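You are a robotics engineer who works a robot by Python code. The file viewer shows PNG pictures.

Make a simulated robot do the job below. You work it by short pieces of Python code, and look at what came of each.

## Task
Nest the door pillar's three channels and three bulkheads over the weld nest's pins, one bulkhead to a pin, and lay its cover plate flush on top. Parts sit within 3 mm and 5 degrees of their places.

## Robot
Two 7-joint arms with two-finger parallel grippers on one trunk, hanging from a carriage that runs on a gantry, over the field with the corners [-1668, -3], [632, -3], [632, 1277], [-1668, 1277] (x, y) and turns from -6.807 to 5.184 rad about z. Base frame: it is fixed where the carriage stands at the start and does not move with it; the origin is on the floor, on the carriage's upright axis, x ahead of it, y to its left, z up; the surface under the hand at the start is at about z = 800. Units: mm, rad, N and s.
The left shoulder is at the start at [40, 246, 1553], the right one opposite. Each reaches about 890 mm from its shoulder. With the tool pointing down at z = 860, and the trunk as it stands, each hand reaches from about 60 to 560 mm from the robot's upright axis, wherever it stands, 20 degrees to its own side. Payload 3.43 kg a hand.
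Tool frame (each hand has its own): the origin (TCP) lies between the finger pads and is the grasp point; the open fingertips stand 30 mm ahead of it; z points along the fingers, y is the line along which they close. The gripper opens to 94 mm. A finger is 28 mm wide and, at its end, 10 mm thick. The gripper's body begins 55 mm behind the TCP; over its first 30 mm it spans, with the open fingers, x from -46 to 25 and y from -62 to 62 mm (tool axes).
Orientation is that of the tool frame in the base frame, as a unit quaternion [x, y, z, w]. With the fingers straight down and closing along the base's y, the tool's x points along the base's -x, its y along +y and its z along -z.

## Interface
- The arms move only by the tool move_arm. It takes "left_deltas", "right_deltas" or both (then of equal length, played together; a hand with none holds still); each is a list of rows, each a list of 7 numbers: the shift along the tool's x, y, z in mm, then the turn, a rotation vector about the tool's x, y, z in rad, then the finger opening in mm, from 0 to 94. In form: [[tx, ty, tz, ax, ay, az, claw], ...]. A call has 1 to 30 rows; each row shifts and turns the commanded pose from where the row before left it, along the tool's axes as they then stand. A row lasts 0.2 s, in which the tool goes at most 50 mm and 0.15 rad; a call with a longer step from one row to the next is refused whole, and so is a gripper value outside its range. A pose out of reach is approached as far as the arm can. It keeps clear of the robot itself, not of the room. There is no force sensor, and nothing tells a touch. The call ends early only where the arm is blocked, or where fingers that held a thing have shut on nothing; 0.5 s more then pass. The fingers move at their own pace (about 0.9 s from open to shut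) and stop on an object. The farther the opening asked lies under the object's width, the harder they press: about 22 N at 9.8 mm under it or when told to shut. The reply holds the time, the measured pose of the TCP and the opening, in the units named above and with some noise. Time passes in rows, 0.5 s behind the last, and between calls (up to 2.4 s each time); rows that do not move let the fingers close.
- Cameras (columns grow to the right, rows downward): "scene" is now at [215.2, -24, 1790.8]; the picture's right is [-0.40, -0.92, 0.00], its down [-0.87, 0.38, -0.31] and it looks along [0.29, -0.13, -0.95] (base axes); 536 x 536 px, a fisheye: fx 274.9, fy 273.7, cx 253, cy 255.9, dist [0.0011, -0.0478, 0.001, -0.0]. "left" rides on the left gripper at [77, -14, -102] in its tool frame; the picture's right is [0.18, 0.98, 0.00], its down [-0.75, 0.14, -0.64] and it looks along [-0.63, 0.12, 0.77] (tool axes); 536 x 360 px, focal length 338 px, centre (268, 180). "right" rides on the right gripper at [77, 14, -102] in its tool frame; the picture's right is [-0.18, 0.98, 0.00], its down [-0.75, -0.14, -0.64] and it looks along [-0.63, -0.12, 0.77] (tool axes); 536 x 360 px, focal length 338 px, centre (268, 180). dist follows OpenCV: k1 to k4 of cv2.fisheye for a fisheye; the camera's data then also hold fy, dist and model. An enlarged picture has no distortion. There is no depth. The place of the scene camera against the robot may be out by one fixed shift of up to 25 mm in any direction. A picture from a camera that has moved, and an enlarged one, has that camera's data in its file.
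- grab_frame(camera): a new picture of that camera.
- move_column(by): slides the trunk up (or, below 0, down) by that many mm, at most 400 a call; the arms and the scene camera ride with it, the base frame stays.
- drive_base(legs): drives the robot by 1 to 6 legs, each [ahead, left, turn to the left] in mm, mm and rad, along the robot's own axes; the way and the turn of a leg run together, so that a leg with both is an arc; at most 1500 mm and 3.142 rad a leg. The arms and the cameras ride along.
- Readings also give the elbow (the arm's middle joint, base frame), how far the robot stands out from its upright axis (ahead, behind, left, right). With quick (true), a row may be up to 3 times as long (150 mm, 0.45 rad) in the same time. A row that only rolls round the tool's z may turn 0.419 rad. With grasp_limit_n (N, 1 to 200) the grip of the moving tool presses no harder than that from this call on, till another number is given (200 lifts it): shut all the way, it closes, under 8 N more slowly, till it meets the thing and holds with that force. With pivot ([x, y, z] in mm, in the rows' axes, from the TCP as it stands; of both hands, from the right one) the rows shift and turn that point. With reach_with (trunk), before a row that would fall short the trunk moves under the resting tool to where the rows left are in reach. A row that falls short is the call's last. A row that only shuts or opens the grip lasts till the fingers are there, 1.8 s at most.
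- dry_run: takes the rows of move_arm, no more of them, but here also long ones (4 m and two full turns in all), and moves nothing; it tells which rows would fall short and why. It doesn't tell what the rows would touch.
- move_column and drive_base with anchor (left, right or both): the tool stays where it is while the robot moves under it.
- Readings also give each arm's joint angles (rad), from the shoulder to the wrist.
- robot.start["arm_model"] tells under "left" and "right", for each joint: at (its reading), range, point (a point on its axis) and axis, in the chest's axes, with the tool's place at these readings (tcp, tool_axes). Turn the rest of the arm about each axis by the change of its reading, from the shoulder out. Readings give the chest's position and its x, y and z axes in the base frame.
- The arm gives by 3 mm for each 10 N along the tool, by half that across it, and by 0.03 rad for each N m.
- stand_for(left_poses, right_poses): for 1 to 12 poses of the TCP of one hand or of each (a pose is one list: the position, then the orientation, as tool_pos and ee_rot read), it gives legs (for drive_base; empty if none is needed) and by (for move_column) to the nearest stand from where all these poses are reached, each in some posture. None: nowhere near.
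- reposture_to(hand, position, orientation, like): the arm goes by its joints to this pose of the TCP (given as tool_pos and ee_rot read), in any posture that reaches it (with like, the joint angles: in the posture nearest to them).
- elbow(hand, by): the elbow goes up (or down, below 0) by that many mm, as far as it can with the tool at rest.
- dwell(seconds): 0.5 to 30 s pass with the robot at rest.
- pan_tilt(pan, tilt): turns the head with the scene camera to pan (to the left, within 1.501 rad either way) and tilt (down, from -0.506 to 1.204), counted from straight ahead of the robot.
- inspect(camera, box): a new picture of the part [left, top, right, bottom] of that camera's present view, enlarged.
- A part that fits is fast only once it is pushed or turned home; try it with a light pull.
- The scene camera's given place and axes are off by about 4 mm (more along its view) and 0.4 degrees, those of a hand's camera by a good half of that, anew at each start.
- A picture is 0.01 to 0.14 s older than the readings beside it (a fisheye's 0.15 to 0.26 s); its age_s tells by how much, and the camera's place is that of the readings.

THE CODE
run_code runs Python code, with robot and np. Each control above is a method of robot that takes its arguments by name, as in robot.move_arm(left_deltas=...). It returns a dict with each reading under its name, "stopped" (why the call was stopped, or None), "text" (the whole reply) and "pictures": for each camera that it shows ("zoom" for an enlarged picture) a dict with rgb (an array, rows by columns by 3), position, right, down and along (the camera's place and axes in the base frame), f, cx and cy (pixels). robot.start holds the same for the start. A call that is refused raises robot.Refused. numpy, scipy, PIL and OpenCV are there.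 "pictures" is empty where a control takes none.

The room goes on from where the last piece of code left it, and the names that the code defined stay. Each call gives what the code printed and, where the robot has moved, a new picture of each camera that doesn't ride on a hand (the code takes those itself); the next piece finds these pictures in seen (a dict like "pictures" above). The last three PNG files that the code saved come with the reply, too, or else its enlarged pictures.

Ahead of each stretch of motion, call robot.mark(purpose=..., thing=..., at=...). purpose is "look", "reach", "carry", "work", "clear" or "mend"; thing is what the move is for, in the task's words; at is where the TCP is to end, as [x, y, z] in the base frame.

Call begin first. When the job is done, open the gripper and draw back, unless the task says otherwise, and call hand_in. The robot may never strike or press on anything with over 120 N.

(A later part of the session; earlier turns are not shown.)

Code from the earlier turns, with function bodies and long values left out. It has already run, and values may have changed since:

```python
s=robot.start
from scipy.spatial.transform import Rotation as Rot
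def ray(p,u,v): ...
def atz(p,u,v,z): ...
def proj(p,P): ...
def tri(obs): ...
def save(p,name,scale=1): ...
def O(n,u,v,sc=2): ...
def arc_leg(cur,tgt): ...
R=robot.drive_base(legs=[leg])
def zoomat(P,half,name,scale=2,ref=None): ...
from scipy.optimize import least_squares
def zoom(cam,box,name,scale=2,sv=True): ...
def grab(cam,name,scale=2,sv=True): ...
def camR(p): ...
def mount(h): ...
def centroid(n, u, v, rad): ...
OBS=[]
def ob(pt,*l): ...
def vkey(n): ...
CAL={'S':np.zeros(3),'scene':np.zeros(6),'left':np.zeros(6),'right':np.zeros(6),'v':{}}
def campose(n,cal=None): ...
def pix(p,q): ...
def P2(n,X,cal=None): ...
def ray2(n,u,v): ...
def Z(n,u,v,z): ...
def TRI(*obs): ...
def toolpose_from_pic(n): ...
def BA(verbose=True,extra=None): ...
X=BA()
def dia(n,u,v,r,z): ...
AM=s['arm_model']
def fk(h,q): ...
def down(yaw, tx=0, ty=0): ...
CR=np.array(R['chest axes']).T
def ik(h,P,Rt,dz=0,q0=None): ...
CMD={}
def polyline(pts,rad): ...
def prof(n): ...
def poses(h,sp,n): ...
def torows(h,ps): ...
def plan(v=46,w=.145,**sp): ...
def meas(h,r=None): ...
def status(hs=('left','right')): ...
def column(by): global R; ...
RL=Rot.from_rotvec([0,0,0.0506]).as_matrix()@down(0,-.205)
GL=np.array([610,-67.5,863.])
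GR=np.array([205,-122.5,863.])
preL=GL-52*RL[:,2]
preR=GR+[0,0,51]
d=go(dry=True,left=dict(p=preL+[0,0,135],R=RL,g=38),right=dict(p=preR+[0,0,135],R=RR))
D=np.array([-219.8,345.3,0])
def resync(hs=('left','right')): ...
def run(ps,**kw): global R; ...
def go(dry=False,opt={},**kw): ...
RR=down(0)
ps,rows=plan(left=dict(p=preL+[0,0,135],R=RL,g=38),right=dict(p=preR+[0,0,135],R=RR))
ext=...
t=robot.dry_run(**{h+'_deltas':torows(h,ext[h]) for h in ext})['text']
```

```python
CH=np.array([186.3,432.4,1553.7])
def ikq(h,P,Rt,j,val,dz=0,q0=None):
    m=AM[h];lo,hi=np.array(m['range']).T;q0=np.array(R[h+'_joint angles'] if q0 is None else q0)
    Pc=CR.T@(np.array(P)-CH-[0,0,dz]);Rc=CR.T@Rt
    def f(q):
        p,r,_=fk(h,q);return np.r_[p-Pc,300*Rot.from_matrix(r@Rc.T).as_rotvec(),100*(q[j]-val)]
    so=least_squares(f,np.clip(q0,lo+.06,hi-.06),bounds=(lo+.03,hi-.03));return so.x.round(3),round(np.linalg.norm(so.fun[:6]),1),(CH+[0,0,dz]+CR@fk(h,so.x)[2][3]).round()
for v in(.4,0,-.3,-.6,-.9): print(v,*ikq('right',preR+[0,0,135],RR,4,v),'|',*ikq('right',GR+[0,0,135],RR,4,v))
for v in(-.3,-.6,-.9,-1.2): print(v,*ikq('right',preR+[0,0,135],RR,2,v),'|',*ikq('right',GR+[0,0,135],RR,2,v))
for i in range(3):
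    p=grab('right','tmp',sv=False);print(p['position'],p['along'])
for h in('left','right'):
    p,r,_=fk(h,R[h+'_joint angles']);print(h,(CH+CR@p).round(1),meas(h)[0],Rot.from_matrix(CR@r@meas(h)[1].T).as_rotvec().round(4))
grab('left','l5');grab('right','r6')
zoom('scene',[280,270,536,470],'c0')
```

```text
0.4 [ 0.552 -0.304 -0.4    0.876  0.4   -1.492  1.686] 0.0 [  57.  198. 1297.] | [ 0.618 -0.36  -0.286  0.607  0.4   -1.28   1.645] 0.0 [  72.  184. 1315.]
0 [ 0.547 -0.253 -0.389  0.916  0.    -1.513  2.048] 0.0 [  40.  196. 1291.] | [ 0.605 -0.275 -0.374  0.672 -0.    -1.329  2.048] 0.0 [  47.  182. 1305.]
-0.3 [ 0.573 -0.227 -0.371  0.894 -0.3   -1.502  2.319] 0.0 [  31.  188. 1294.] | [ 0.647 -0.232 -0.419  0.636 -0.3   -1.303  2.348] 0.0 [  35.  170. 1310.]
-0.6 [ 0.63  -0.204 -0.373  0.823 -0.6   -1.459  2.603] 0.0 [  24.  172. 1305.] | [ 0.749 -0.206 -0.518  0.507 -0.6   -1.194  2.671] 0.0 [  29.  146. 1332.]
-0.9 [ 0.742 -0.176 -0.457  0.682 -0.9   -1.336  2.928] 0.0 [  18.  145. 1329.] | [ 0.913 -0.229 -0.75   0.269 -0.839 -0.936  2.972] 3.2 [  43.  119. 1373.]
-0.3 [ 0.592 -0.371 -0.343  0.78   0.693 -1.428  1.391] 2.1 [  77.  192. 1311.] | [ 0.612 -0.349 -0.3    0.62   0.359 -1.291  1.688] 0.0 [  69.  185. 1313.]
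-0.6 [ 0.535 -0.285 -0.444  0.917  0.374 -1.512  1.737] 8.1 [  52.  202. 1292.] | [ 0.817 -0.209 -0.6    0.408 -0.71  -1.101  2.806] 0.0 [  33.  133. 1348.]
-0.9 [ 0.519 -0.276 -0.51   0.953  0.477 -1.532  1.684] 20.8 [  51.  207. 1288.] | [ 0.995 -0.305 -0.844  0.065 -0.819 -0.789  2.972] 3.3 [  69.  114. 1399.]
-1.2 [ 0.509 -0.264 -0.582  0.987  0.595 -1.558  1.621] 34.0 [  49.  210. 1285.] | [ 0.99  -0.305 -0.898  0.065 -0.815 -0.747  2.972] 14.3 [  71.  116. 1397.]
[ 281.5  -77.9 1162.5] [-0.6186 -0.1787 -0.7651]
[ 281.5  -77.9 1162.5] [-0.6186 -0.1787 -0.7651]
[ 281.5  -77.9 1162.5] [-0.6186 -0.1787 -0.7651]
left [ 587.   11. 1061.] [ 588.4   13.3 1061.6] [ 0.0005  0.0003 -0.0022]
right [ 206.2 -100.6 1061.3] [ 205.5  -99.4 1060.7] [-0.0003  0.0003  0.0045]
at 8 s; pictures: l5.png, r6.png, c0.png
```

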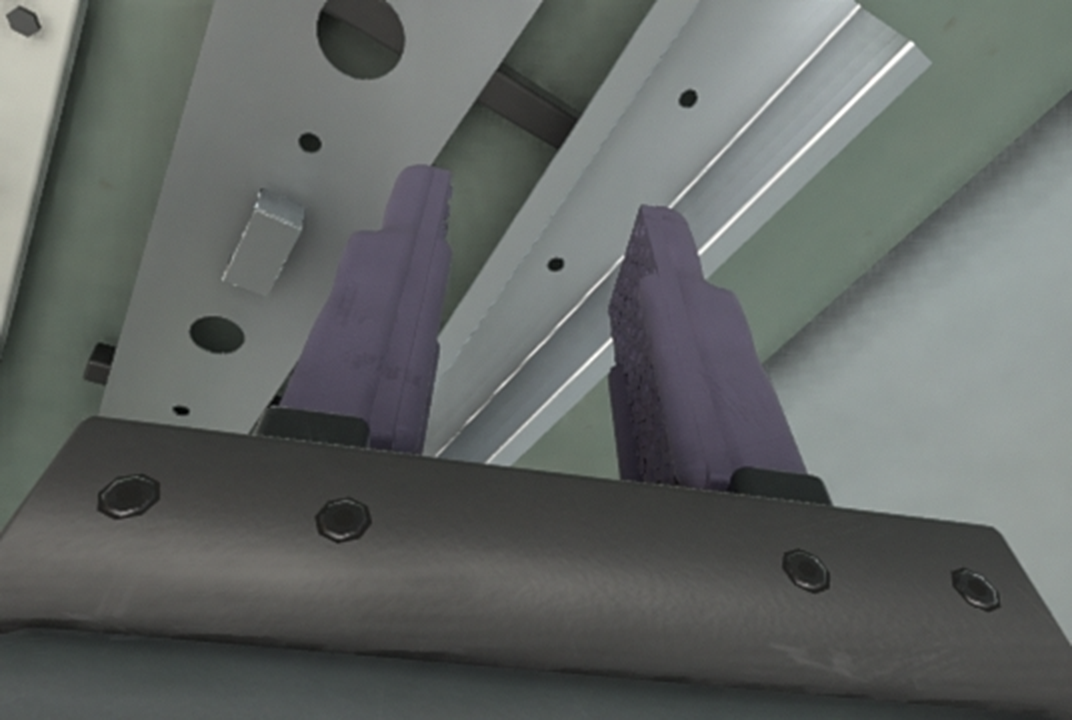

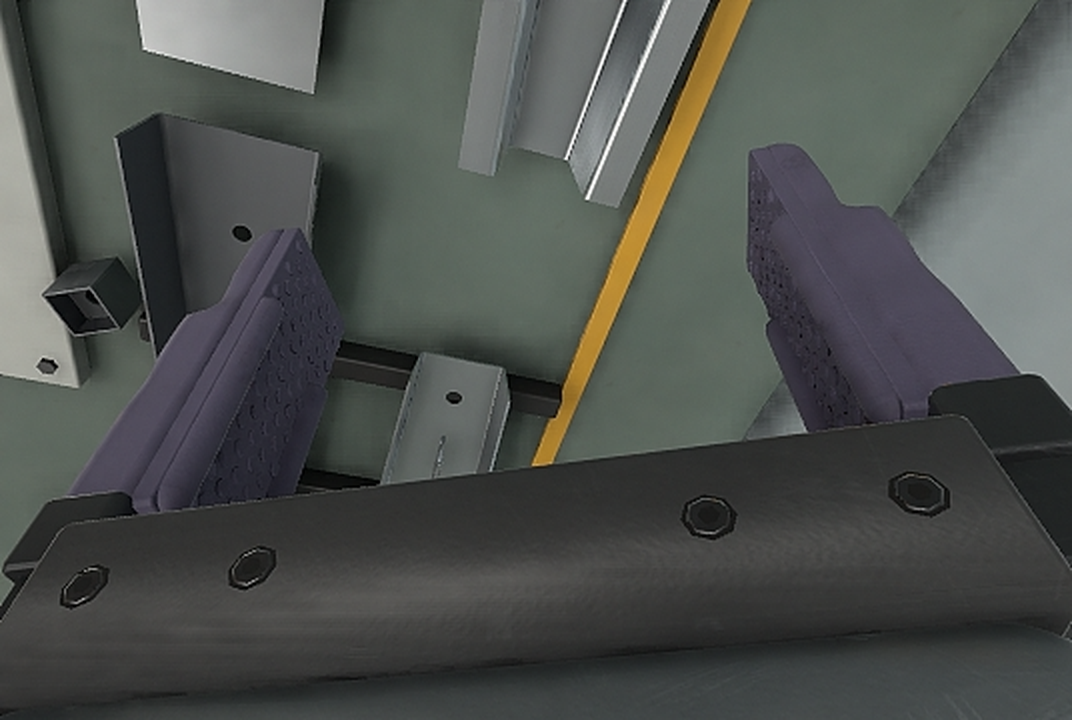

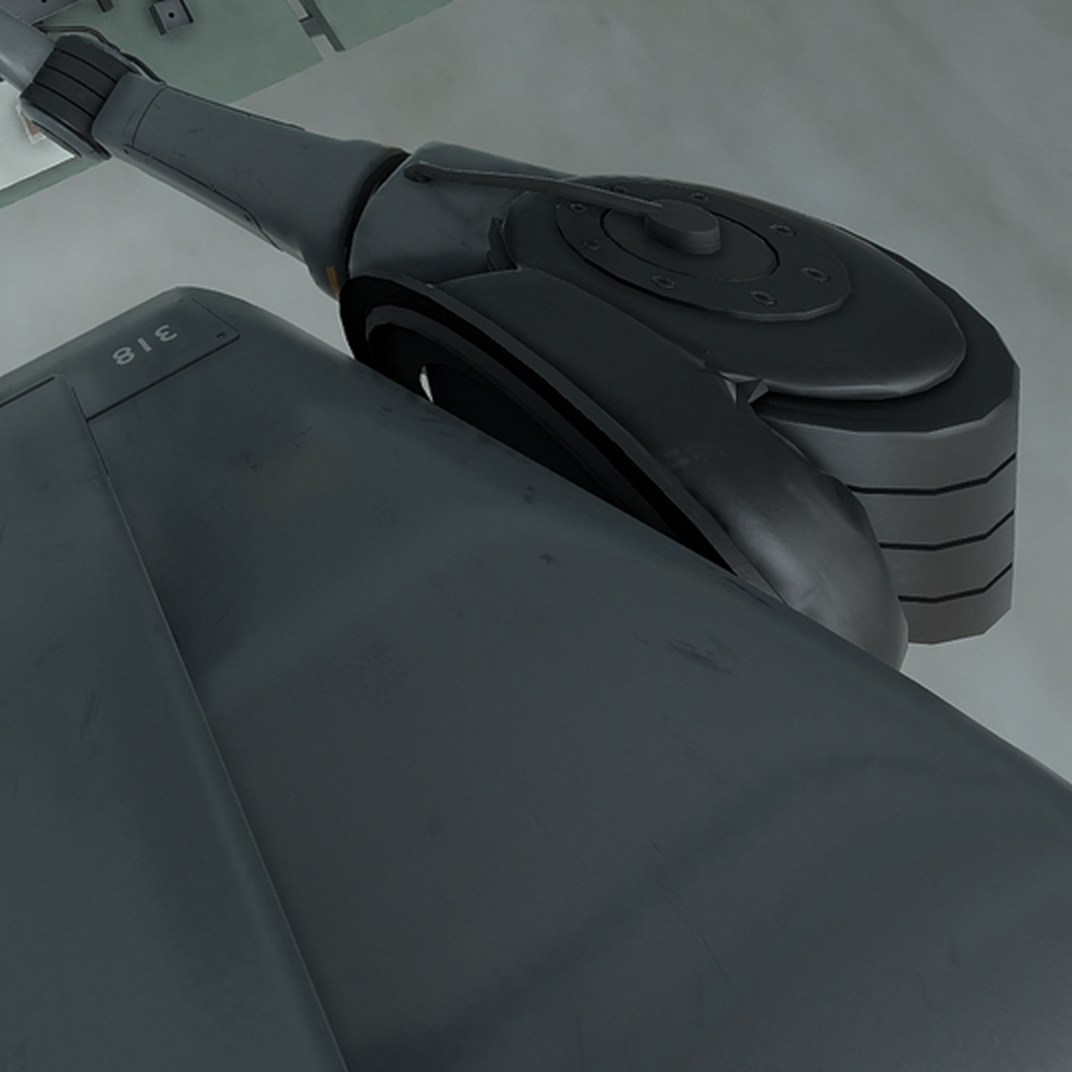

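```python
def jac(h,q):
    p,r,_=fk(h,q);J=np.zeros((6,7))
    for i in range(7):
        q2=np.array(q,float);q2[i]+=1e-4;p2,r2,_=fk(h,q2);J[:,i]=np.r_[p2-p,300*Rot.from_matrix(r2@r.T).as_rotvec()]/1e-4
    return p,r,J
def simtrack(h,q,wps,ch):
    # least-norm tracking along straight pieces; wps: (P,R,trunk dz)
    q=np.array(q,float);lo,hi=np.array(AM[h]['range']).T
    for P,Rt,dz in wps:
        p0,r0,_=fk(h,q);Pc=CR.T@(np.array(P)-ch-[0,0,dz]);Rc=CR.T@Rt;rv=Rot.from_matrix(Rc@r0.T).as_rotvec();m2=9
        for t in np.linspace(0,1,25)[1:]:
            for _ in range(2):
                p,r,J=jac(h,q);e=np.r_[p0+(Pc-p0)*t-p,300*Rot.from_matrix(Rot.from_rotvec(rv*t).as_matrix()@r0@r.T).as_rotvec()]
                q=np.clip(q+J.T@np.linalg.solve(J@J.T+4*np.eye(6),e),lo,hi)
            m2=min(m2,q[1])
        print('  ',h,np.round(P),dz,q.round(2),'minq2 %.2f'%m2,'err %.1f'%np.linalg.norm(fk(h,q)[0]-Pc),(ch+[0,0,dz]+CR@fk(h,q)[2][3]).round())
    return q
print('check');simtrack('right',[0.3,-0.19,-0.49,1.393,-0.133,-1.754,0.506],[(*meas('right'),0)],CH);print(R['right_joint angles'])
simtrack('left',[-0.548,0.098,0.096,2.286,0.646,-1.766,-0.81],[(*meas('left'),0)],CH);print(R['left_joint angles'])
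for dx,dy in((60,0),(110,0),(150,0)):
    print(dx,dy);ch=CH+[dx,dy,0]
    for h,G,Rr in(('left',GL,RL),('right',GR,RR)):
        simtrack(h,R[h+'_joint angles'],[(*meas(h),0),(G+[0,0,51],Rr,-135),(G,Rr,-135),(G+D+[0,0,110],Rr,-25),(G+D+[0,0,30],Rr,-25)],ch)
```

```text
check
   right [ 206.  -99. 1061.] 0 [ 0.47 -0.26 -0.48  1.05  0.42 -1.58  1.25] minq2 -0.26 err 0.0 [  45.  219. 1278.]
[0.475, -0.264, -0.482, 1.042, 0.436, -1.58, 1.232]
   left [ 588.   13. 1062.] 0 [-0.01 -0.03  0.35  1.77  0.25 -1.6  -1.76] minq2 -0.03 err 0.0 [ 435.  369. 1214.]
[-0.002, -0.03, 0.361, 1.766, 0.199, -1.602, -1.721]
60 0
   left [ 588.   13. 1062.] 0 [-0.07 -0.01  0.18  1.83  0.25 -1.6  -1.59] minq2 -0.03 err 0.0 [ 495.  390. 1213.]
   left [610. -68. 914.] -135 [ 0.15 -0.01  0.28  1.55  0.04 -1.49 -1.86] minq2 -0.02 err 0.0 [ 499.  317. 1088.]
   left [610. -68. 863.] -135 [ 0.16 -0.02  0.3   1.4   0.03 -1.35 -1.87] minq2 -0.02 err 0.0 [ 498.  314. 1089.]
   left [390. 278. 973.] -25 [-0.67  0.3  -0.72  2.1   0.89 -1.08 -1.68] minq2 -0.08 err 0.0 [ 571.  585. 1256.]
   left [390. 278. 893.] -25 [-0.67  0.22 -0.56  1.84  0.52 -0.93 -1.44] minq2 0.22 err 0.0 [ 546.  584. 1250.]
   right [ 206.  -99. 1061.] 0 [ 0.41 -0.16 -0.43  1.19  0.42 -1.63  1.16] minq2 -0.26 err 0.0 [  72.  232. 1260.]
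   right [ 205. -122.  914.] -135 [ 0.5  -0.23 -0.37  1.    0.6  -1.54  1.42] minq2 -0.23 err 0.0 [  93.  208. 1145.]
   right [ 205. -122.  863.] -135 [ 0.52 -0.28 -0.26  0.8   0.51 -1.35  1.45] minq2 -0.28 err 0.0 [ 105.  203. 1153.]
   right [-15. 223. 973.] -25 [-0.63 -0.08 -0.03  2.09  0.63 -1.43  0.95] minq2 -0.25 err 0.0 [  26.  563. 1238.]
   right [-15. 223. 893.] -25 [-0.54 -0.29  0.19  1.82  0.42 -1.21  0.88] minq2 -0.29 err 0.0 [  90.  530. 1233.]
110 0
   left [ 588.   13. 1062.] 0 [-0.1   0.03  0.01  1.85  0.3  -1.6  -1.46] minq2 -0.03 err 0.0 [ 554.  399. 1214.]
   left [610. -68. 914.] -135 [ 0.11 -0.01  0.14  1.59  0.08 -1.49 -1.76] minq2 -0.01 err 0.0 [ 545.  328. 1085.]
   left [610. -68. 863.] -135 [ 0.12 -0.02  0.16  1.44  0.07 -1.35 -1.76] minq2 -0.02 err 0.0 [ 542.  326. 1086.]
   left [390. 278. 973.] -25 [-0.24  0.46 -1.28  2.01  1.22 -1.24 -1.44] minq2 -0.04 err 0.0 [ 664.  467. 1219.]
   left [390. 278. 893.] -25 [-0.4   0.37 -0.98  1.77  0.67 -1.04 -1.14] minq2 0.37 err 0.0 [ 640.  510. 1223.]
   right [ 206.  -99. 1061.] 0 [ 0.36 -0.1  -0.36  1.28  0.4  -1.66  1.1 ] minq2 -0.26 err 0.0 [  98.  242. 1250.]
   right [ 205. -122.  914.] -135 [ 0.45 -0.16 -0.33  1.1   0.58 -1.58  1.36] minq2 -0.16 err 0.0 [ 117.  217. 1132.]
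   right [ 205. -122.  863.] -135 [ 0.47 -0.21 -0.22  0.92  0.51 -1.4   1.37] minq2 -0.21 err 0.0 [ 131.  214. 1138.]
   right [-15. 223. 973.] -25 [-0.58 -0.22  0.22  2.07  0.5  -1.45  0.79] minq2 -0.22 err 0.0 [ 116.  545. 1234.]
   right [-15. 223. 893.] -25 [-0.45 -0.36  0.42  1.81  0.35 -1.23  0.72] minq2 -0.36 err 0.0 [ 156.  504. 1227.]
150 0
   left [ 588.   13. 1062.] 0 [-0.1   0.07 -0.13  1.86  0.33 -1.6  -1.35] minq2 -0.03 err 0.0 [ 602.  399. 1214.]
   left [610. -68. 914.] -135 [ 0.1  -0.    0.03  1.6   0.1  -1.49 -1.67] minq2 -0.00 err 0.0 [ 584.  332. 1085.]
   left [610. -68. 863.] -135 [ 0.1  -0.02  0.05  1.46  0.09 -1.35 -1.67] minq2 -0.02 err 0.0 [ 580.  331. 1085.]
   left [390. 278. 973.] -25 [ 0.11  0.44 -1.68  1.94  1.22 -1.42 -1.08] minq2 -0.02 err 0.0 [ 700.  367. 1210.]
   left [390. 278. 893.] -25 [-0.21  0.37 -1.24  1.71  0.72 -1.13 -0.96] minq2 0.37 err 0.0 [ 678.  458. 1208.]
   right [ 206.  -99. 1061.] 0 [ 0.34 -0.06 -0.3   1.33  0.38 -1.68  1.05] minq2 -0.25 err 0.0 [ 123.  249. 1245.]
   right [ 205. -122.  914.] -135 [ 0.42 -0.11 -0.27  1.16  0.57 -1.6   1.31] minq2 -0.11 err 0.0 [ 138.  223. 1125.]
   right [ 205. -122.  863.] -135 [ 0.44 -0.16 -0.18  0.99  0.51 -1.43  1.31] minq2 -0.16 err 0.0 [ 153.  220. 1130.]
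   right [-15. 223. 973.] -25 [-0.49 -0.29  0.41  2.05  0.43 -1.48  0.67] minq2 -0.29 err 0.0 [ 173.  520. 1226.]
   right [-15. 223. 893.] -25 [-0.36 -0.38  0.58  1.78  0.31 -1.26  0.61] minq2 -0.38 err 0.0 [ 198.  479. 1219.]
at 8 s; pictures: none, as the robot has not moved
```

```python
for v in(-.3,-.45):
    q=ikq('right',preR+[0,0,135],RR,4,v)[0];print(q)
    simtrack('right',q,[(GR,RR,-135),(GR+D*.5+[0,0,110],RR,-25),(GR+D+[0,0,110],RR,-25),(GR+D+[0,0,30],RR,-25)],CH)
G2=GR+[-15,0,0]
for v in(-.3,-.45):
    q=ikq('right',G2+[0,0,51+150],RR,4,v)[0];print(q)
    simtrack('right',q,[(G2,RR,-150),(G2+D*.5+[0,0,110],RR,-40),(G2+D+[0,0,110],RR,-40),(G2+D+[0,0,30],RR,-40)],CH)
simtrack('left',R['left_joint angles'],[(preL,RL,-150),(GL,RL,-150),(GL+D*.5+[0,0,110],RL,-40),(GL+D+[0,0,110],RL,-40),(GL+D+[0,0,30],RL,-40)],CH)
```

```text
[ 0.573 -0.227 -0.371  0.894 -0.3   -1.502  2.319]
   right [ 205. -122.  863.] -135 [ 0.64 -0.24 -0.41  0.65 -0.25 -1.31  2.3 ] minq2 -0.24 err 0.0 [  37.  173. 1174.]
   right [ 95.  50. 973.] -25 [-0.05  0.01 -0.32  1.63 -0.42 -1.59  2.33] minq2 -0.22 err 0.0 [ -52.  375. 1189.]
   right [-15. 223. 973.] -25 [-0.62  0.15 -0.09  2.08 -0.51 -1.44  2.25] minq2 0.02 err 0.0 [-109.  557. 1237.]
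   right [-15. 223. 893.] -25 [-0.51  0.3  -0.28  1.82 -0.35 -1.22  2.32] minq2 0.16 err 0.0 [-155.  519. 1230.]
[ 0.597 -0.215 -0.367  0.865 -0.45  -1.486  2.458]
   right [ 205. -122.  863.] -135 [ 0.66 -0.22 -0.43  0.62 -0.37 -1.29  2.42] minq2 -0.22 err 0.0 [  33.  166. 1178.]
   right [ 95.  50. 973.] -25 [-0.03 -0.   -0.28  1.61 -0.62 -1.59  2.49] minq2 -0.20 err 0.0 [ -50.  369. 1189.]
   right [-15. 223. 973.] -25 [-0.59  0.15 -0.06  2.07 -0.73 -1.44  2.44] minq2 0.00 err 0.0 [-110.  549. 1233.]
   right [-15. 223. 893.] -25 [-0.46  0.38 -0.33  1.81 -0.48 -1.2   2.51] minq2 0.16 err 0.0 [-177.  502. 1231.]
[ 0.538 -0.211 -0.338  0.994 -0.3   -1.568  2.285]
   right [ 190. -122.  863.] -150 [ 0.58 -0.21 -0.38  0.79 -0.26 -1.4   2.28] minq2 -0.21 err 0.0 [  25.  185. 1145.]
   right [ 80.  50. 973.] -40 [-0.07 -0.01 -0.27  1.7  -0.41 -1.63  2.27] minq2 -0.19 err 0.0 [ -49.  383. 1174.]
   right [-30. 223. 973.] -40 [-0.65  0.06  0.    2.14 -0.51 -1.47  2.13] minq2 -0.00 err 0.0 [ -81.  568. 1226.]
   right [-30. 223. 893.] -40 [-0.56  0.24 -0.17  1.88 -0.37 -1.26  2.22] minq2 0.07 err 0.0 [-139.  536. 1218.]
[ 0.557 -0.204 -0.323  0.97  -0.45  -1.558  2.418]
   right [ 190. -122.  863.] -150 [ 0.6  -0.19 -0.39  0.77 -0.39 -1.38  2.4 ] minq2 -0.20 err 0.0 [  21.  178. 1148.]
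   right [ 80.  50. 973.] -40 [-0.06 -0.03 -0.22  1.68 -0.61 -1.64  2.41] minq2 -0.18 err 0.0 [ -44.  379. 1174.]
   right [-30. 223. 973.] -40 [-0.63  0.04  0.05  2.13 -0.73 -1.48  2.29] minq2 -0.02 err 0.0 [ -77.  561. 1221.]
   right [-30. 223. 893.] -40 [-0.53  0.31 -0.21  1.87 -0.51 -1.24  2.41] minq2 0.05 err 0.0 [-160.  524. 1218.]
   left [609. -57. 914.] -150 [ 0.19 -0.    0.44  1.56  0.   -1.54 -1.98] minq2 -0.03 err 0.0 [ 447.  306. 1076.]
   left [610. -68. 863.] -150 [ 0.22  0.01  0.44  1.38  0.   -1.39 -1.99] minq2 -0.00 err 0.0 [ 452.  297. 1079.]
   left [500. 105. 973.] -40 [-0.36 -0.18  0.26  1.97  0.06 -1.38 -1.92] minq2 -0.18 err 0.0 [ 380.  485. 1189.]
   left [390. 278. 973.] -40 [-0.92 -0.   -0.24  2.22  0.48 -1.05 -1.86] minq2 -0.18 err 0.0 [ 420.  648. 1284.]
   left [390. 278. 893.] -40 [-0.83 -0.06 -0.14  1.95  0.25 -0.9  -1.72] minq2 -0.06 err 0.0 [ 405.  626. 1264.]
at 8 s; pictures: none, as the robot has not moved
```

```python
def repost(h,P,Rt,like):
    global R
    R=robot.reposture_to(hand=h,position=[float(x) for x in P],orientation=Rot.from_matrix(Rt).as_quat().tolist(),like=[float(x) for x in like])
    CMD[h]['p']=np.array(P,float);CMD[h]['R']=Rt;status((h,))
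    if R['stopped']: raise RuntimeError(R['stopped'])
GR=np.array([190,-122.5,863.]);preR=GR+[0,0,51]
qR=ikq('right',preR+[0,0,150],RR,4,-.35)[0];qL=ikq('left',preL+[0,0,150],RL,4,-.2)[0];print(qR,qL)
simtrack('left',qL,[(GL,RL,-150),(GL+D*.5+[0,0,110],RL,-40),(GL+D+[0,0,110],RL,-40),(GL+D+[0,0,30],RL,-40)],CH)
robot.mark(purpose='reach',thing='outer channel',at=GR.tolist())
repost('right',preR+[0,0,150],RR,qR)
robot.mark(purpose='reach',thing='outer channel',at=GL.tolist())
repost('left',preL+[0,0,150],RL,qL)
grab('left','l6',sv=False);grab('right','r7',sv=False)
column(-150)
grab('left','l7');grab('right','r8')
zoomat([410,-120,850],95,'c1')
```

```text
[ 0.544 -0.209 -0.333  0.987 -0.35  -1.565  2.329] [ 0.187  0.006  0.476  1.551 -0.2   -1.534 -1.814]
   left [610. -68. 863.] -150 [ 0.2   0.04  0.44  1.37 -0.18 -1.38 -1.8 ] minq2 0.01 err 0.0 [ 463.  301. 1078.]
   left [500. 105. 973.] -40 [-0.37 -0.15  0.29  1.97 -0.14 -1.38 -1.71] minq2 -0.15 err 0.0 [ 391.  488. 1189.]
   left [390. 278. 973.] -40 [-0.88  0.22 -0.36  2.22  0.49 -1.09 -1.62] minq2 -0.15 err 0.0 [ 492.  635. 1278.]
   left [390. 278. 893.] -40 [-0.8   0.14 -0.27  1.95  0.27 -0.93 -1.49] minq2 0.14 err 0.0 [ 468.  619. 1258.]
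t 9.8 stopped None chest [186.5, 432.3, 1554.0]
right [ 190.7 -122.3 1065.9] err [0.7 0.2 1.9] rot err [0.002 0.002 0.006] gap 94.0 q [0.538, -0.218, -0.346, 0.993, -0.213, -1.574, 2.204] elb [28.8, 197.3, 1285.4]
t 11.1 stopped None chest [186.5, 432.5, 1553.3]
left [ 609.3  -56.4 1063.6] err [-0.2  0.5 -0.3] rot err [ 0.0007 -0.0012 -0.0042] gap 38.2 q [0.19, 0.009, 0.483, 1.548, -0.255, -1.536, -1.772] elb [449.6, 306.4, 1227.6]
t 13.5 stopped None chest [187.3, 433.1, 1403.3]
left [609.8 -57.4 914.2] err [ 0.3 -0.5  0.3] rot err [ 0.0004  0.0029 -0.0026] gap 38.2 q [0.19, 0.009, 0.489, 1.548, -0.264, -1.534, -1.765] elb [453.8, 307.9, 1077.6]
right [ 190.8 -122.2  914.9] err [0.8 0.3 0.9] rot err [ 0.002  0.    -0.002] gap 94.0 q [0.539, -0.215, -0.339, 0.995, -0.272, -1.573, 2.26] elb [23.6, 196.4, 1138.2]
at 13 s; pictures: scene, l7.png, r8.png, c1.png
```

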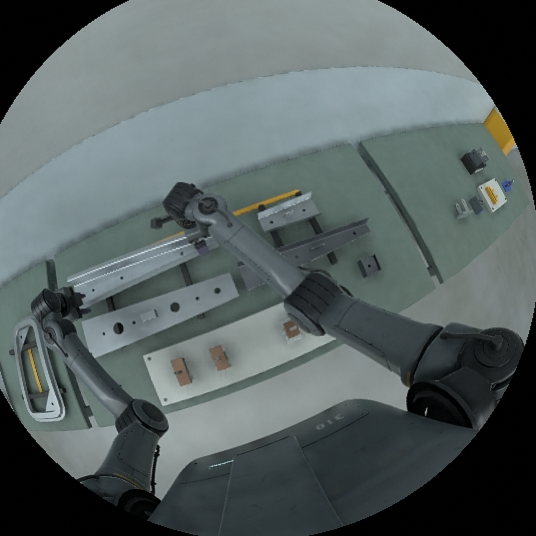

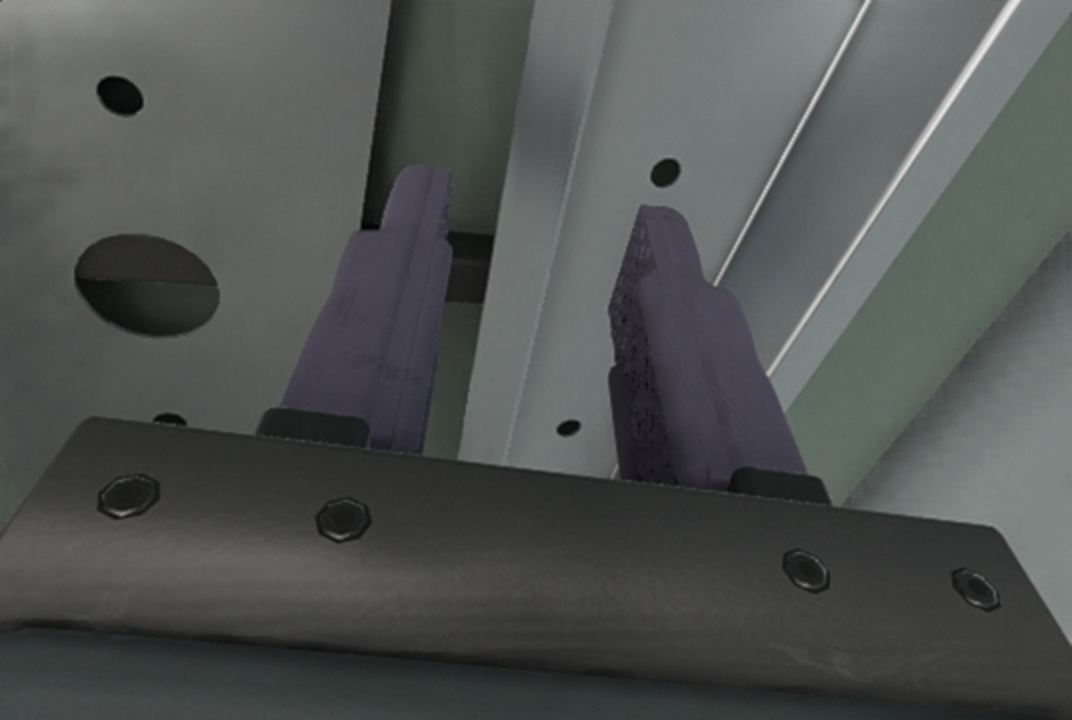

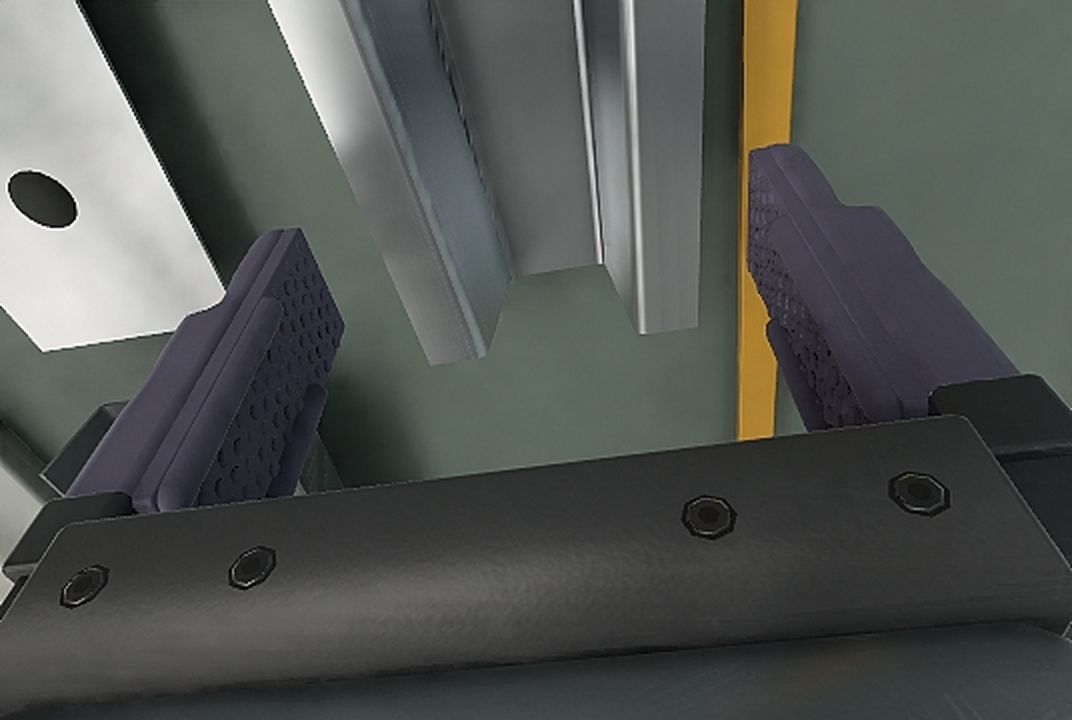

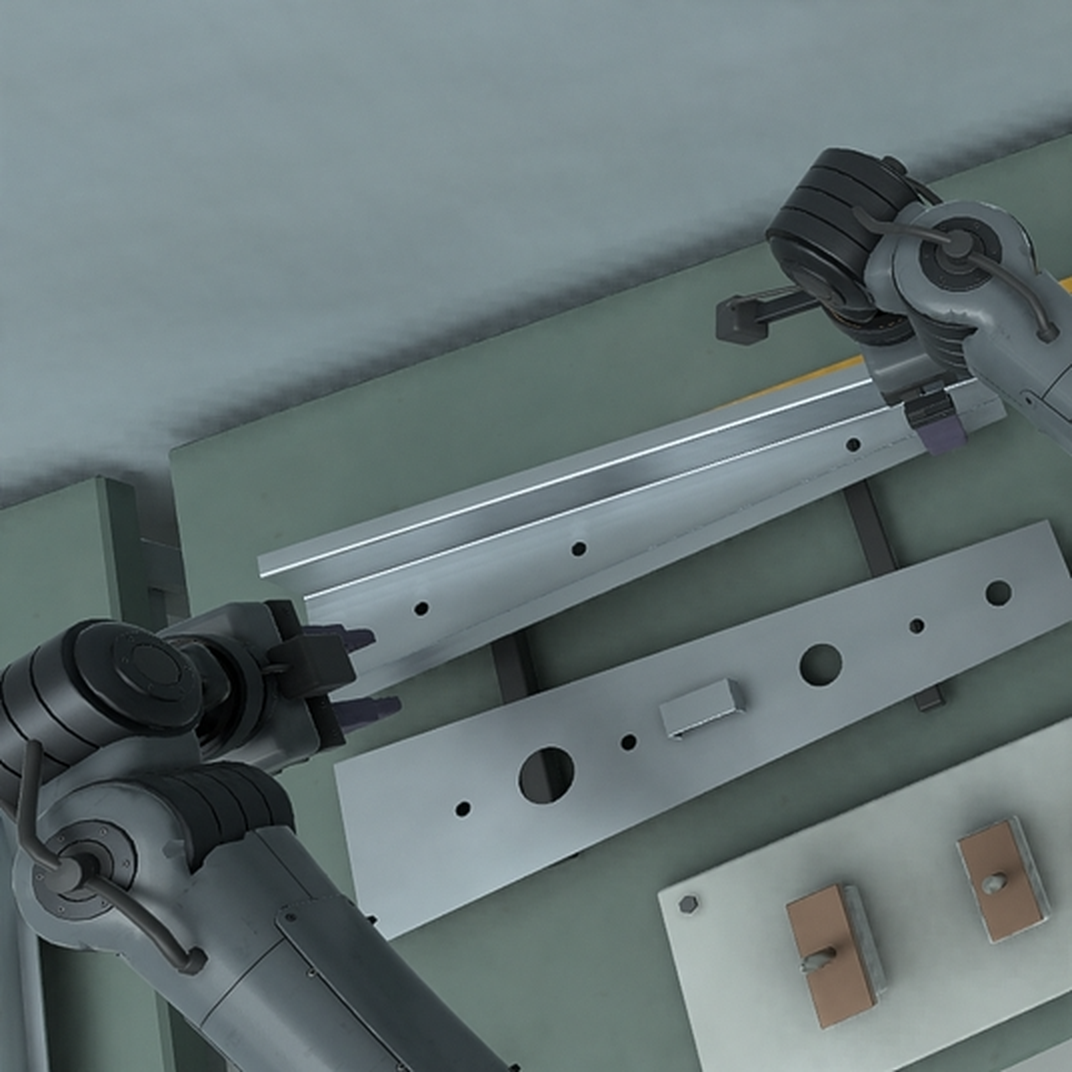

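```python
print('pre-check',Z('l7',665,172,821.3),Z('l7',568,427,821.3),Z('l7',120,95,821.3),Z('r8',431,365,862),Z('r8',697,327,862))
def autohole(pt,names,rad=5.7,tol=7):
    for n in names:
        uv=P2(n,X[pt]);ring=P2(n,[X[pt]+[rad*np.cos(a),rad*np.sin(a),0] for a in np.linspace(0,6.28,16)])
        r=np.linalg.norm(ring-uv,axis=1).max()
        try: u,v,rr=centroid(n,*uv,r)
        except Exception as e: print('fail',pt,n);continue
        if np.hypot(u-uv[0],v-uv[1])<tol and .65<rr/r<1.15: OBS.append((pt,n,u,v,1.0))
        else: print('skip',pt,n,uv,u,v,rr/r)
ob('oH1',('l7',665,172,15),('l5',688,98,10),('c1',421,608,7))
ob('oH2',('l7',568,427,11),('l5',555,264,8),('c1',579,548,7),('r5',1006,160,11))
ob('oH3',('c1',853,444,7),('r5',620,160,9))
ob('cvH1',('l7',120,95,23),('c1',462,808,7))
ob('cvH2',('l5',310,142,11),('c1',628,742,7))
ob('cvH3',('l5',181,410,7),('c1',917,626,7))
ob('cvC',('r8',42,199,35),('c1',999,593,13))
ob('cv3',('r8',44,352),('r6',143,50))
ob('oF3',('r8',431,365),('r6',458,167),('r5',388,118))
ob('oF4',('r8',697,327),('r6',617,208),('r5',410,259))
ob('oT4',('r8',641,333),('r6',587,199))
ob('oW4',('r8',601,264),('r6',568,160))
ob('sH2',('r6',454,397,8),('r5',80,144,11))
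ob('mH1',('r6',241,233,10),('a5',277,334,15))
ob('mT2',('r6',115,136),('a5',95,237))
ob('boltC',('r6',46,367))
ob('boltB',('l5',21,21),('c1',687,904),('l4',414,63))
ob('B2a',('r6',120,329));ob('B2b',('r6',75,335))
ob('B2c',('r6',42,295),('a3',761,510));ob('B2d',('r6',90,286),('a3',838,412))
zoomat([41,223,870],25,'c2');zoomat([321,223,870],38,'c3')
def flat(X):
    r=[]
    for g in(['oH1','oH2','oH3','cvH1','cvH2','cvH3','cvB','cvC','cv1','cv2','cv3'],['oF1','oF2','oF3','oF4'],[k for k in X if k[:2] in('p1','p2','p3')],['boltA','boltB','boltC'],['mH1','mH2']):
        z=np.array([X[k][2] for k in g]);r+=list((z-z.mean())/.25)
    return np.array(r)
X=BA(extra=flat)
```

```text
pre-check [ 603.36924101 -122.21473581  821.3       ] [ 483.30985982 -121.9727384   821.3       ] [603.48895819  32.87159982 821.3       ] [142.32339307 -82.45144613 862.        ] [ 142.02028624 -161.91678798  862.        ]
cost 122.78873289024854 257
S [-6.    5.37 -9.08]
scene [-1.13 -5.87  6.36 -2.51 -0.7  -0.24]
left [-0.02 -0.05  2.43 -3.19  0.67  1.52]
right [ 1.25  0.27  1.51  1.17  3.34 -1.22]
g [ 13.3  47.9  29.8  13.1  28.8  24.4  39.2  21.5 -64.2   7.5 -65.7 -55.9]
('left', np.float64(135.2), np.float64(315.5), np.float64(1200.3)) [ 0.11 -0.2  -0.17  0.16  0.39 -0.06]
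('left', np.float64(502.2), np.float64(303.3), np.float64(1201.1)) [-0.13 -0.3  -0.03  0.96 -0.19 -0.69]
('left', np.float64(523.3), np.float64(280.5), np.float64(1193.8)) [-0.1   0.26  0.09 -0.68 -0.19 -0.2 ]
('left', np.float64(648.5), np.float64(73.0), np.float64(1155.9)) [ 0.96  0.25  0.1  -0.81  0.94  5.07]
('left', np.float64(684.5), np.float64(-18.1), np.float64(1012.1)) [-0.4   0.11  0.2  -0.07 -0.39 -0.45]
('right', np.float64(216.6), np.float64(40.8), np.float64(1190.8)) [ 0.21  0.7   0.35 -2.06  3.31 -2.77]
('right', np.float64(231.2), np.float64(47.4), np.float64(1196.1)) [-0.53 -0.28 -0.46  0.95 -1.37 -0.08]
('right', np.float64(267.2), np.float64(-137.0), np.float64(1017.2)) [ 0.11  0.05  0.52 -0.23  0.63 -0.5 ]
('right', np.float64(281.5), np.float64(-77.9), np.float64(1162.5)) [-0.28 -0.19 -0.21  0.56 -3.41  2.56]
('right', np.float64(386.0), np.float64(38.1), np.float64(1195.9)) [ 0.56 -0.15 -0.21  0.47  1.11  0.65]
('scene', np.float64(165.6), np.float64(217.3), np.float64(1790.8)) [-0.16  0.1   0.03 -0.38 -0.35  0.47]
('scene', np.float64(166.0), np.float64(217.4), np.float64(1641.1)) [ 0.17 -0.07  0.09  0.17  0.46 -0.03]
('scene', np.float64(215.2), np.float64(-24.0), np.float64(1790.8)) [-0.01 -0.05 -0.12  0.15 -0.07 -0.41]
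B1a [687.  247.6 832.3] [1.1 0.6 2.2] [0.1, 0.1]
B1b [700.7 204.7 831. ] [1.1 0.6 2.1] [0.3, 0.4]
B1c [657.2 191.6 831.9] [0.9 0.6 2. ] [0.3, 0.4]
B1d [643.9 234.6 832.6] [0.9 0.6 2.1] [0.2, 0.3]
B1e [643.3 234.3 800.5] [0.9 0.6 2.3] [0.4, 0.5]
B1f [657.5 191.3 798.9] [1.  0.6 2.2] [0.7, 0.9]
B1h [672.1 219.7 817. ] [0.7 0.5 1.7] [0.1, 0.2]
B2a [-27.5  95.6 832.9] [0.7 0.6 2.1] [1.1, 0.8, 2.7]
B2b [-40.8 123.8 832.4] [0.8 0.6 2.2] [1.6, 0.1, 3.4]
B2c [-12.  136.1 834.7] [1.  0.9 2.9] [2.9, 1.5]
B2d [  0.8 108.5 833.7] [0.9 0.8 2.7] [1.3, 0.7]
boltA [471.7 290.9 818.6] [0.6 0.5 1.4] [0.4, 1.2, 0.2]
boltB [471.6 155.3 818.6] [0.5 0.5 1.4] [1.5, 1.6, 1.0, 2.8, 1.2, 5.9]
boltC [-88.1 154.6 818.6] [0.7 0.6 1.4] [1.5, 0.5, 0.3, 3.6]
cv1 [682.   99.2 820.3] [0.6 0.6 1.2] [0.9, 0.9, 1.3, 0.4]
cv2 [681.9 -33.2 820.3] [0.8 0.7 1.2] [0.5, 1.4, 1.3]
cv3 [141.6  72.  820.4] [0.4 0.5 1.2] [0.8, 0.9, 0.7, 0.4, 4.0]
cvB [336.8  32.6 820.3] [0.3 0.3 1.2] [0.2, 0.1]
cvC [197.1  32.8 820.3] [0.3 0.4 1.2] [1.3, 0.9, 1.5, 0.3]
cvH1 [602.1  32.8 820.2] [0.4 0.4 1.2] [0.7, 0.5, 0.6, 0.6, 0.8]
cvH2 [481.8  32.8 820.4] [0.3 0.3 1.2] [0.5, 0.7, 1.1, 0.5, 0.2, 1.7, 0.7]
cvH3 [261.7  32.5 820.3] [0.3 0.3 1.2] [0.8, 0.3, 0.5, 2.7, 0.7]
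mH1 [ 52.   27.7 821.7] [0.6 0.5 1.7] [0.2, 0.1]
mH2 [-67.9  27.9 821.7] [0.7 0.6 1.7] [0.3, 0.2]
mT1 [111.3 -18.3 851.7] [1.  0.7 4.3] [0.8, 0.9]
mT2 [111.8  72.4 857.2] [0.8 0.8 2.6] [1.1, 1.0]
oF1 [681.9 -55.8 861.5] [0.8 0.7 1.4] [0.5, 0.5, 0.1]
oF2 [ 681.8 -188.8  861.5] [0.9 0.9 1.4] [0.7, 0.7]
oF3 [141.9 -82.9 861.4] [0.5 0.4 1.3] [2.2, 0.7, 0.9, 2.3, 4.2]
oF4 [ 142.1 -161.7  861.5] [0.5 0.6 1.3] [1.6, 0.9, 1.9, 2.1, 2.0]
oH1 [ 602.1 -122.1  820.2] [0.4 0.5 1.2] [0.4, 0.3, 0.3, 1.0, 3.6, 0.6]
oH2 [ 482.  -122.4  820.2] [0.4 0.4 1.2] [0.6, 0.7, 0.5, 0.3, 1.4, 0.4, 3.8]
oH3 [ 261.9 -122.2  820.3] [0.4 0.4 1.2] [0.6, 0.1, 0.3, 1.1]
oT2 [ 682.7 -173.5  859.6] [2.7 1.5 5. ] [0.9, 0.9]
oT4 [ 141.8 -145.9  860.2] [0.6 0.6 1.5] [0.9, 0.7, 1.6, 1.9]
oW2 [ 681.4 -163.7  821.1] [1.7 1.2 3.1] [0.3, 1.0, 0.6]
oW4 [ 141.9 -137.5  821. ] [0.6 0.6 1.7] [0.9, 0.4, 0.4, 2.4]
p1a [399.1 263.1 848.6] [0.5 0.4 1.3] [0.5, 0.5, 0.4]
p1b [399.3 183.  848.6] [0.4 0.4 1.3] [0.8, 1.2, 1.2]
p1c [363.8 183.  848.6] [0.4 0.4 1.3] [0.1, 0.5, 0.7]
p1d [363.9 263.1 848.6] [0.5 0.5 1.3] [0.4, 0.5]
p2a [279.2 257.1 848.6] [0.4 0.4 1.3] [0.8, 0.3, 0.6]
p2b [279.1 188.8 848.6] [0.4 0.4 1.3] [1.3, 0.6, 1.8]
p2c [244.1 188.9 848.6] [0.4 0.4 1.3] [0.8, 2.4, 2.7]
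p2d [244.  257.2 848.6] [0.4 0.4 1.3] [1.0, 0.4, 1.8]
p3a [ 59.4 245.8 848.6] [0.5 0.5 1.3] [0.7, 0.7]
p3b [ 59.3 200.  848.6] [0.5 0.5 1.3] [1.1, 1.1]
p3d [ 24.  245.8 848.6] [0.6 0.6 1.3] [1.2, 0.9]
sF1 [ -81.3 -112.2  847.9] [1.  0.8 1.7] [3.2, 2.8, 1.2]
sH2 [ -43.5 -112.3  819.6] [0.7 0.6 1.5] [0.1, 1.3, 0.3, 1.5, 7.0]
sT1 [  -9.1 -145.5  848.4] [0.8 0.8 1.7] [0.1, 0.8, 0.6]
sT2 [ -8.4 -80.8 849.8] [0.8 0.6 1.7] [0.8, 1.0, 0.5]
sW1 [  -8.8 -138.5  819.7] [0.8 0.8 1.8] [0.6, 0.2, 0.3]
tip2 [261.1 223.1 910.9] [0.4 0.4 1.6] [1.9, 1.8, 5.7]
at 13 s; pictures: c2.png, c3.png
```

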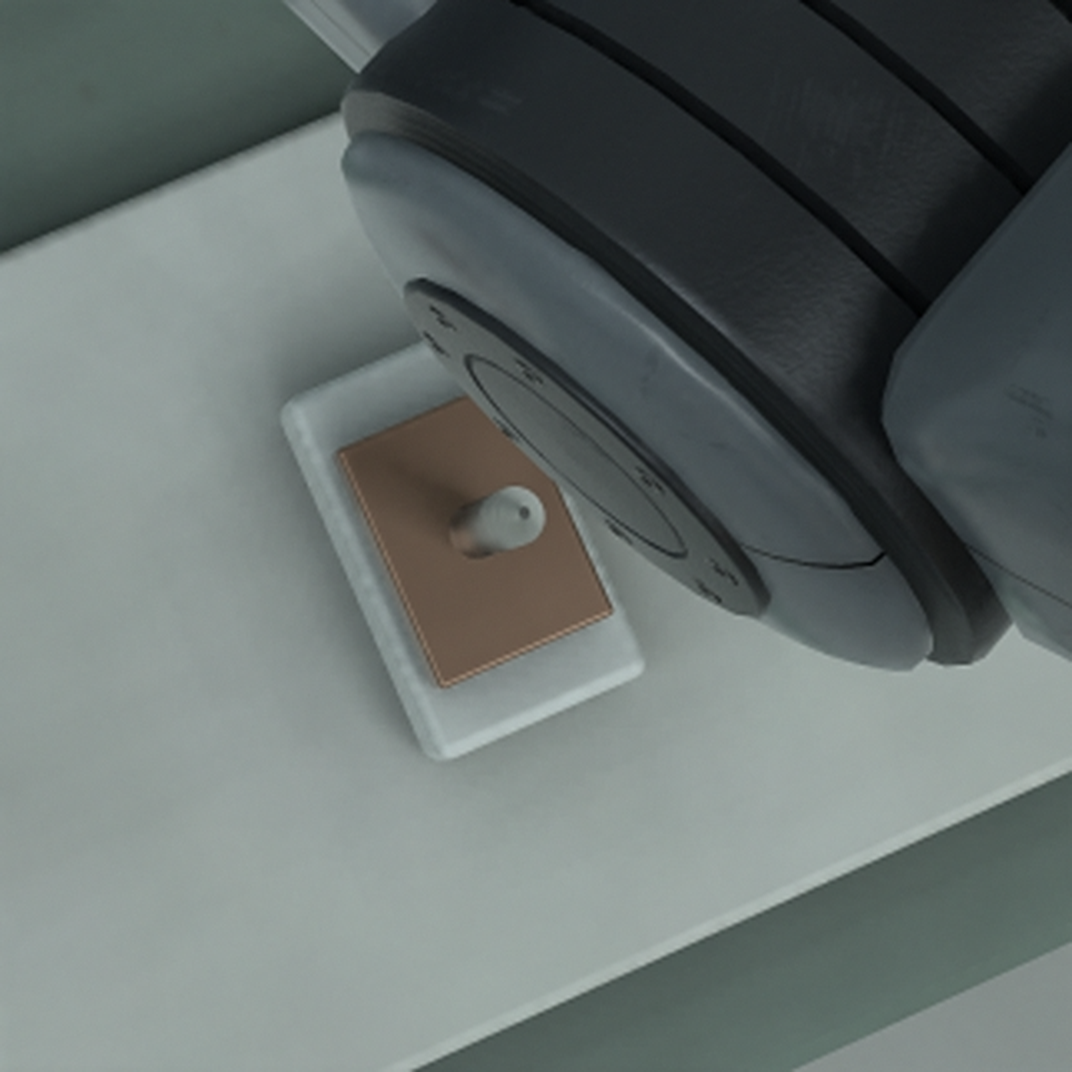

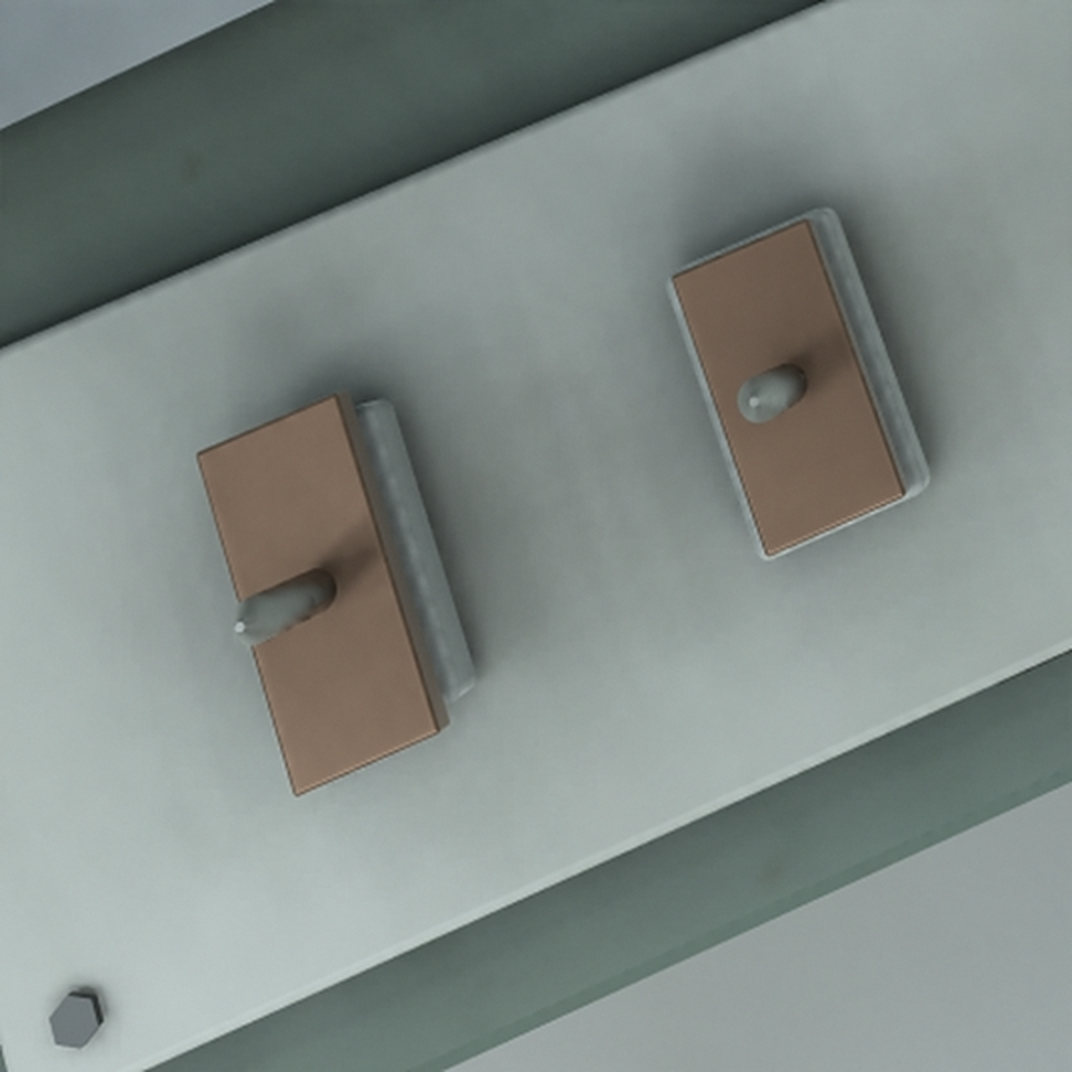

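```python
OBS=[o for o in OBS if o[1] not in('l4','l5','r5','r6') and o[0] not in('mH1','mT2','B2c','B2d','tip2')]
ob('tip1',('a2',387,324),('c3',239,627))
ob('tip2',('a2',539,800),('c3',754,402),('l1',440,206))
ob('tip3',('a3',335,542),('c2',525,512))
ob('p1a',('c3',296,795));ob('p1b',('c3',197,455));ob('p1c',('c3',335,394));ob('p1d',('c3',438,732))
ob('p2a',('c3',768,555));ob('p2b',('c3',672,278));ob('p2c',('c3',806,221));ob('p2d',('c3',905,496))
ob('p3a',('c2',442,689));ob('p3b',('c2',337,452));ob('p3d',('c2',613,612));ob('boltA',('c3',75,1020))
X=BA(False,extra=flat)
for k in('tip1','tip2','tip3','oH1','oH2','oH3','oF1','oF2','oF3','oF4','p1a','cvH1','cvH3','sH2','mH2','sF1'):print(k,X[k].round(1))
for k in('p1','p2'):print(np.mean([X[k+c] for c in 'abcd'],0))
print((X['p3b']+X['p3d'])/2)
for k,v in CAL['v'].items():print(k[0],k[3],v.round(2))
print('flange edge, wall top',Z('l7',533,3,861.5),Z('l7',460,455,861.5),Z('l7',612,3,860),Z('l7',506,460,860))
```

```text
Traceback (most recent call last):
  File "code22", line 9, in <module>
    X=BA(False,extra=flat)
  File "code12", line 139, in BA
    sol=least_squares(res,x0,loss='soft_l1',f_scale=2,x_scale=1.0,max_nfev=30)
  File "code12", line 136, in res
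    if extra: r.append(extra(X))
                       ~~~~~^^^
  File "code21", line 34, in flat
    z=np.array([X[k][2] for k in g]);r+=list((z-z.mean())/.25)
                ~^^^
KeyError: 'mH1'
at 13 s; pictures: none, as the robot has not moved
```

```python
def flat(X):
    r=[]
    for g in(['oH1','oH2','oH3','cvH1','cvH2','cvH3','cvB','cvC','cv1','cv2','cv3'],['oF1','oF2','oF3','oF4'],[k for k in X if k[:2] in('p1','p2','p3')],['boltA','boltB','boltC'],['tip1','tip2','tip3']):
        z=np.array([X[k][2] for k in g]);r+=list((z-z.mean())/.25)
    return np.array(r)
X=BA(False,extra=flat)
for k in('tip1','tip2','tip3','oH1','oH2','oH3','oF1','oF2','oF3','oF4','p1a','cvH1','cvH3','sH2','mH2','sF1'):print(k,X[k].round(1))
for k in('p1','p2'):print(np.mean([X[k+c] for c in 'abcd'],0))
print((X['p3b']+X['p3d'])/2)
for k,v in CAL['v'].items():print(k[0],k[3],v.round(2))
print('flange edge, wall top',Z('l7',533,3,861.5),Z('l7',460,455,861.5),Z('l7',612,3,860),Z('l7',506,460,860))
```

```text
cost 43.08860683621414 240
S [-6.03  5.13 -9.58]
scene [-0.39 -5.63  6.34 -1.99 -1.73 -0.36]
left [-0.06  0.36  2.17 -1.82  0.4  -0.19]
right [ 1.27  0.63  1.24  1.84  3.54 -1.38]
g [ 13.1  48.   29.7  13.2  28.7  24.2  39.3  21.5 -64.5   7.4 -66.5 -56.8]
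tip1 [381.8 222.5 910.5]
tip2 [261.8 222.4 910.5]
tip3 [ 42.  222.2 910.5]
oH1 [ 602.1 -122.3  820.8]
oH2 [ 482.  -122.4  820.8]
oH3 [ 261.9 -122.5  820.9]
oF1 [681.7 -55.8 862.3]
oF2 [ 681.7 -188.7  862.3]
oF3 [142.  -83.3 862.3]
oF4 [ 142.3 -162.   862.3]
p1a [399.1 262.7 849.1]
cvH1 [602.   32.7 820.8]
cvH3 [261.9  32.3 820.9]
sH2 [ -42.6 -112.4  821.1]
mH2 [-67.4  27.4 821.9]
sF1 [ -80.4 -112.2  849.3]
[381.60939434 222.61032527 849.13850605]
[261.75332261 222.57450919 849.13921486]
[ 42.11137001 222.32023314 849.15944191]
left 1200.3 [ 0.08 -0.06 -0.05 -0.02  0.27  0.11]
left 1201.1 [ 0.01 -0.03  0.06  0.17  0.06 -0.11]
left 1012.1 [-0.15  0.28  0.21 -0.4  -0.17 -0.15]
right 1196.1 [-0.56 -0.05 -0.33  0.33 -1.09 -0.28]
right 1017.2 [ 0.21  0.09  0.41 -0.24  0.67 -0.3 ]
right 1195.9 [ 0.44 -0.04 -0.15  0.14  0.88  0.59]
scene 1790.8 [-0.2   0.14  0.08 -0.46 -0.49  0.46]
scene 1641.1 [ 0.21 -0.09  0.08  0.23  0.43 -0.14]
scene 1790.8 [-0.01 -0.06 -0.17  0.15  0.02 -0.24]
flange edge, wall top [651.31509965 -57.27025636 861.5       ] [510.91141791 -65.04097088 861.5       ] [654.17189357 -74.52538408 860.        ] [506.5209525  -82.34648537 860.        ]
at 13 s; pictures: none, as the robot has not moved
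```

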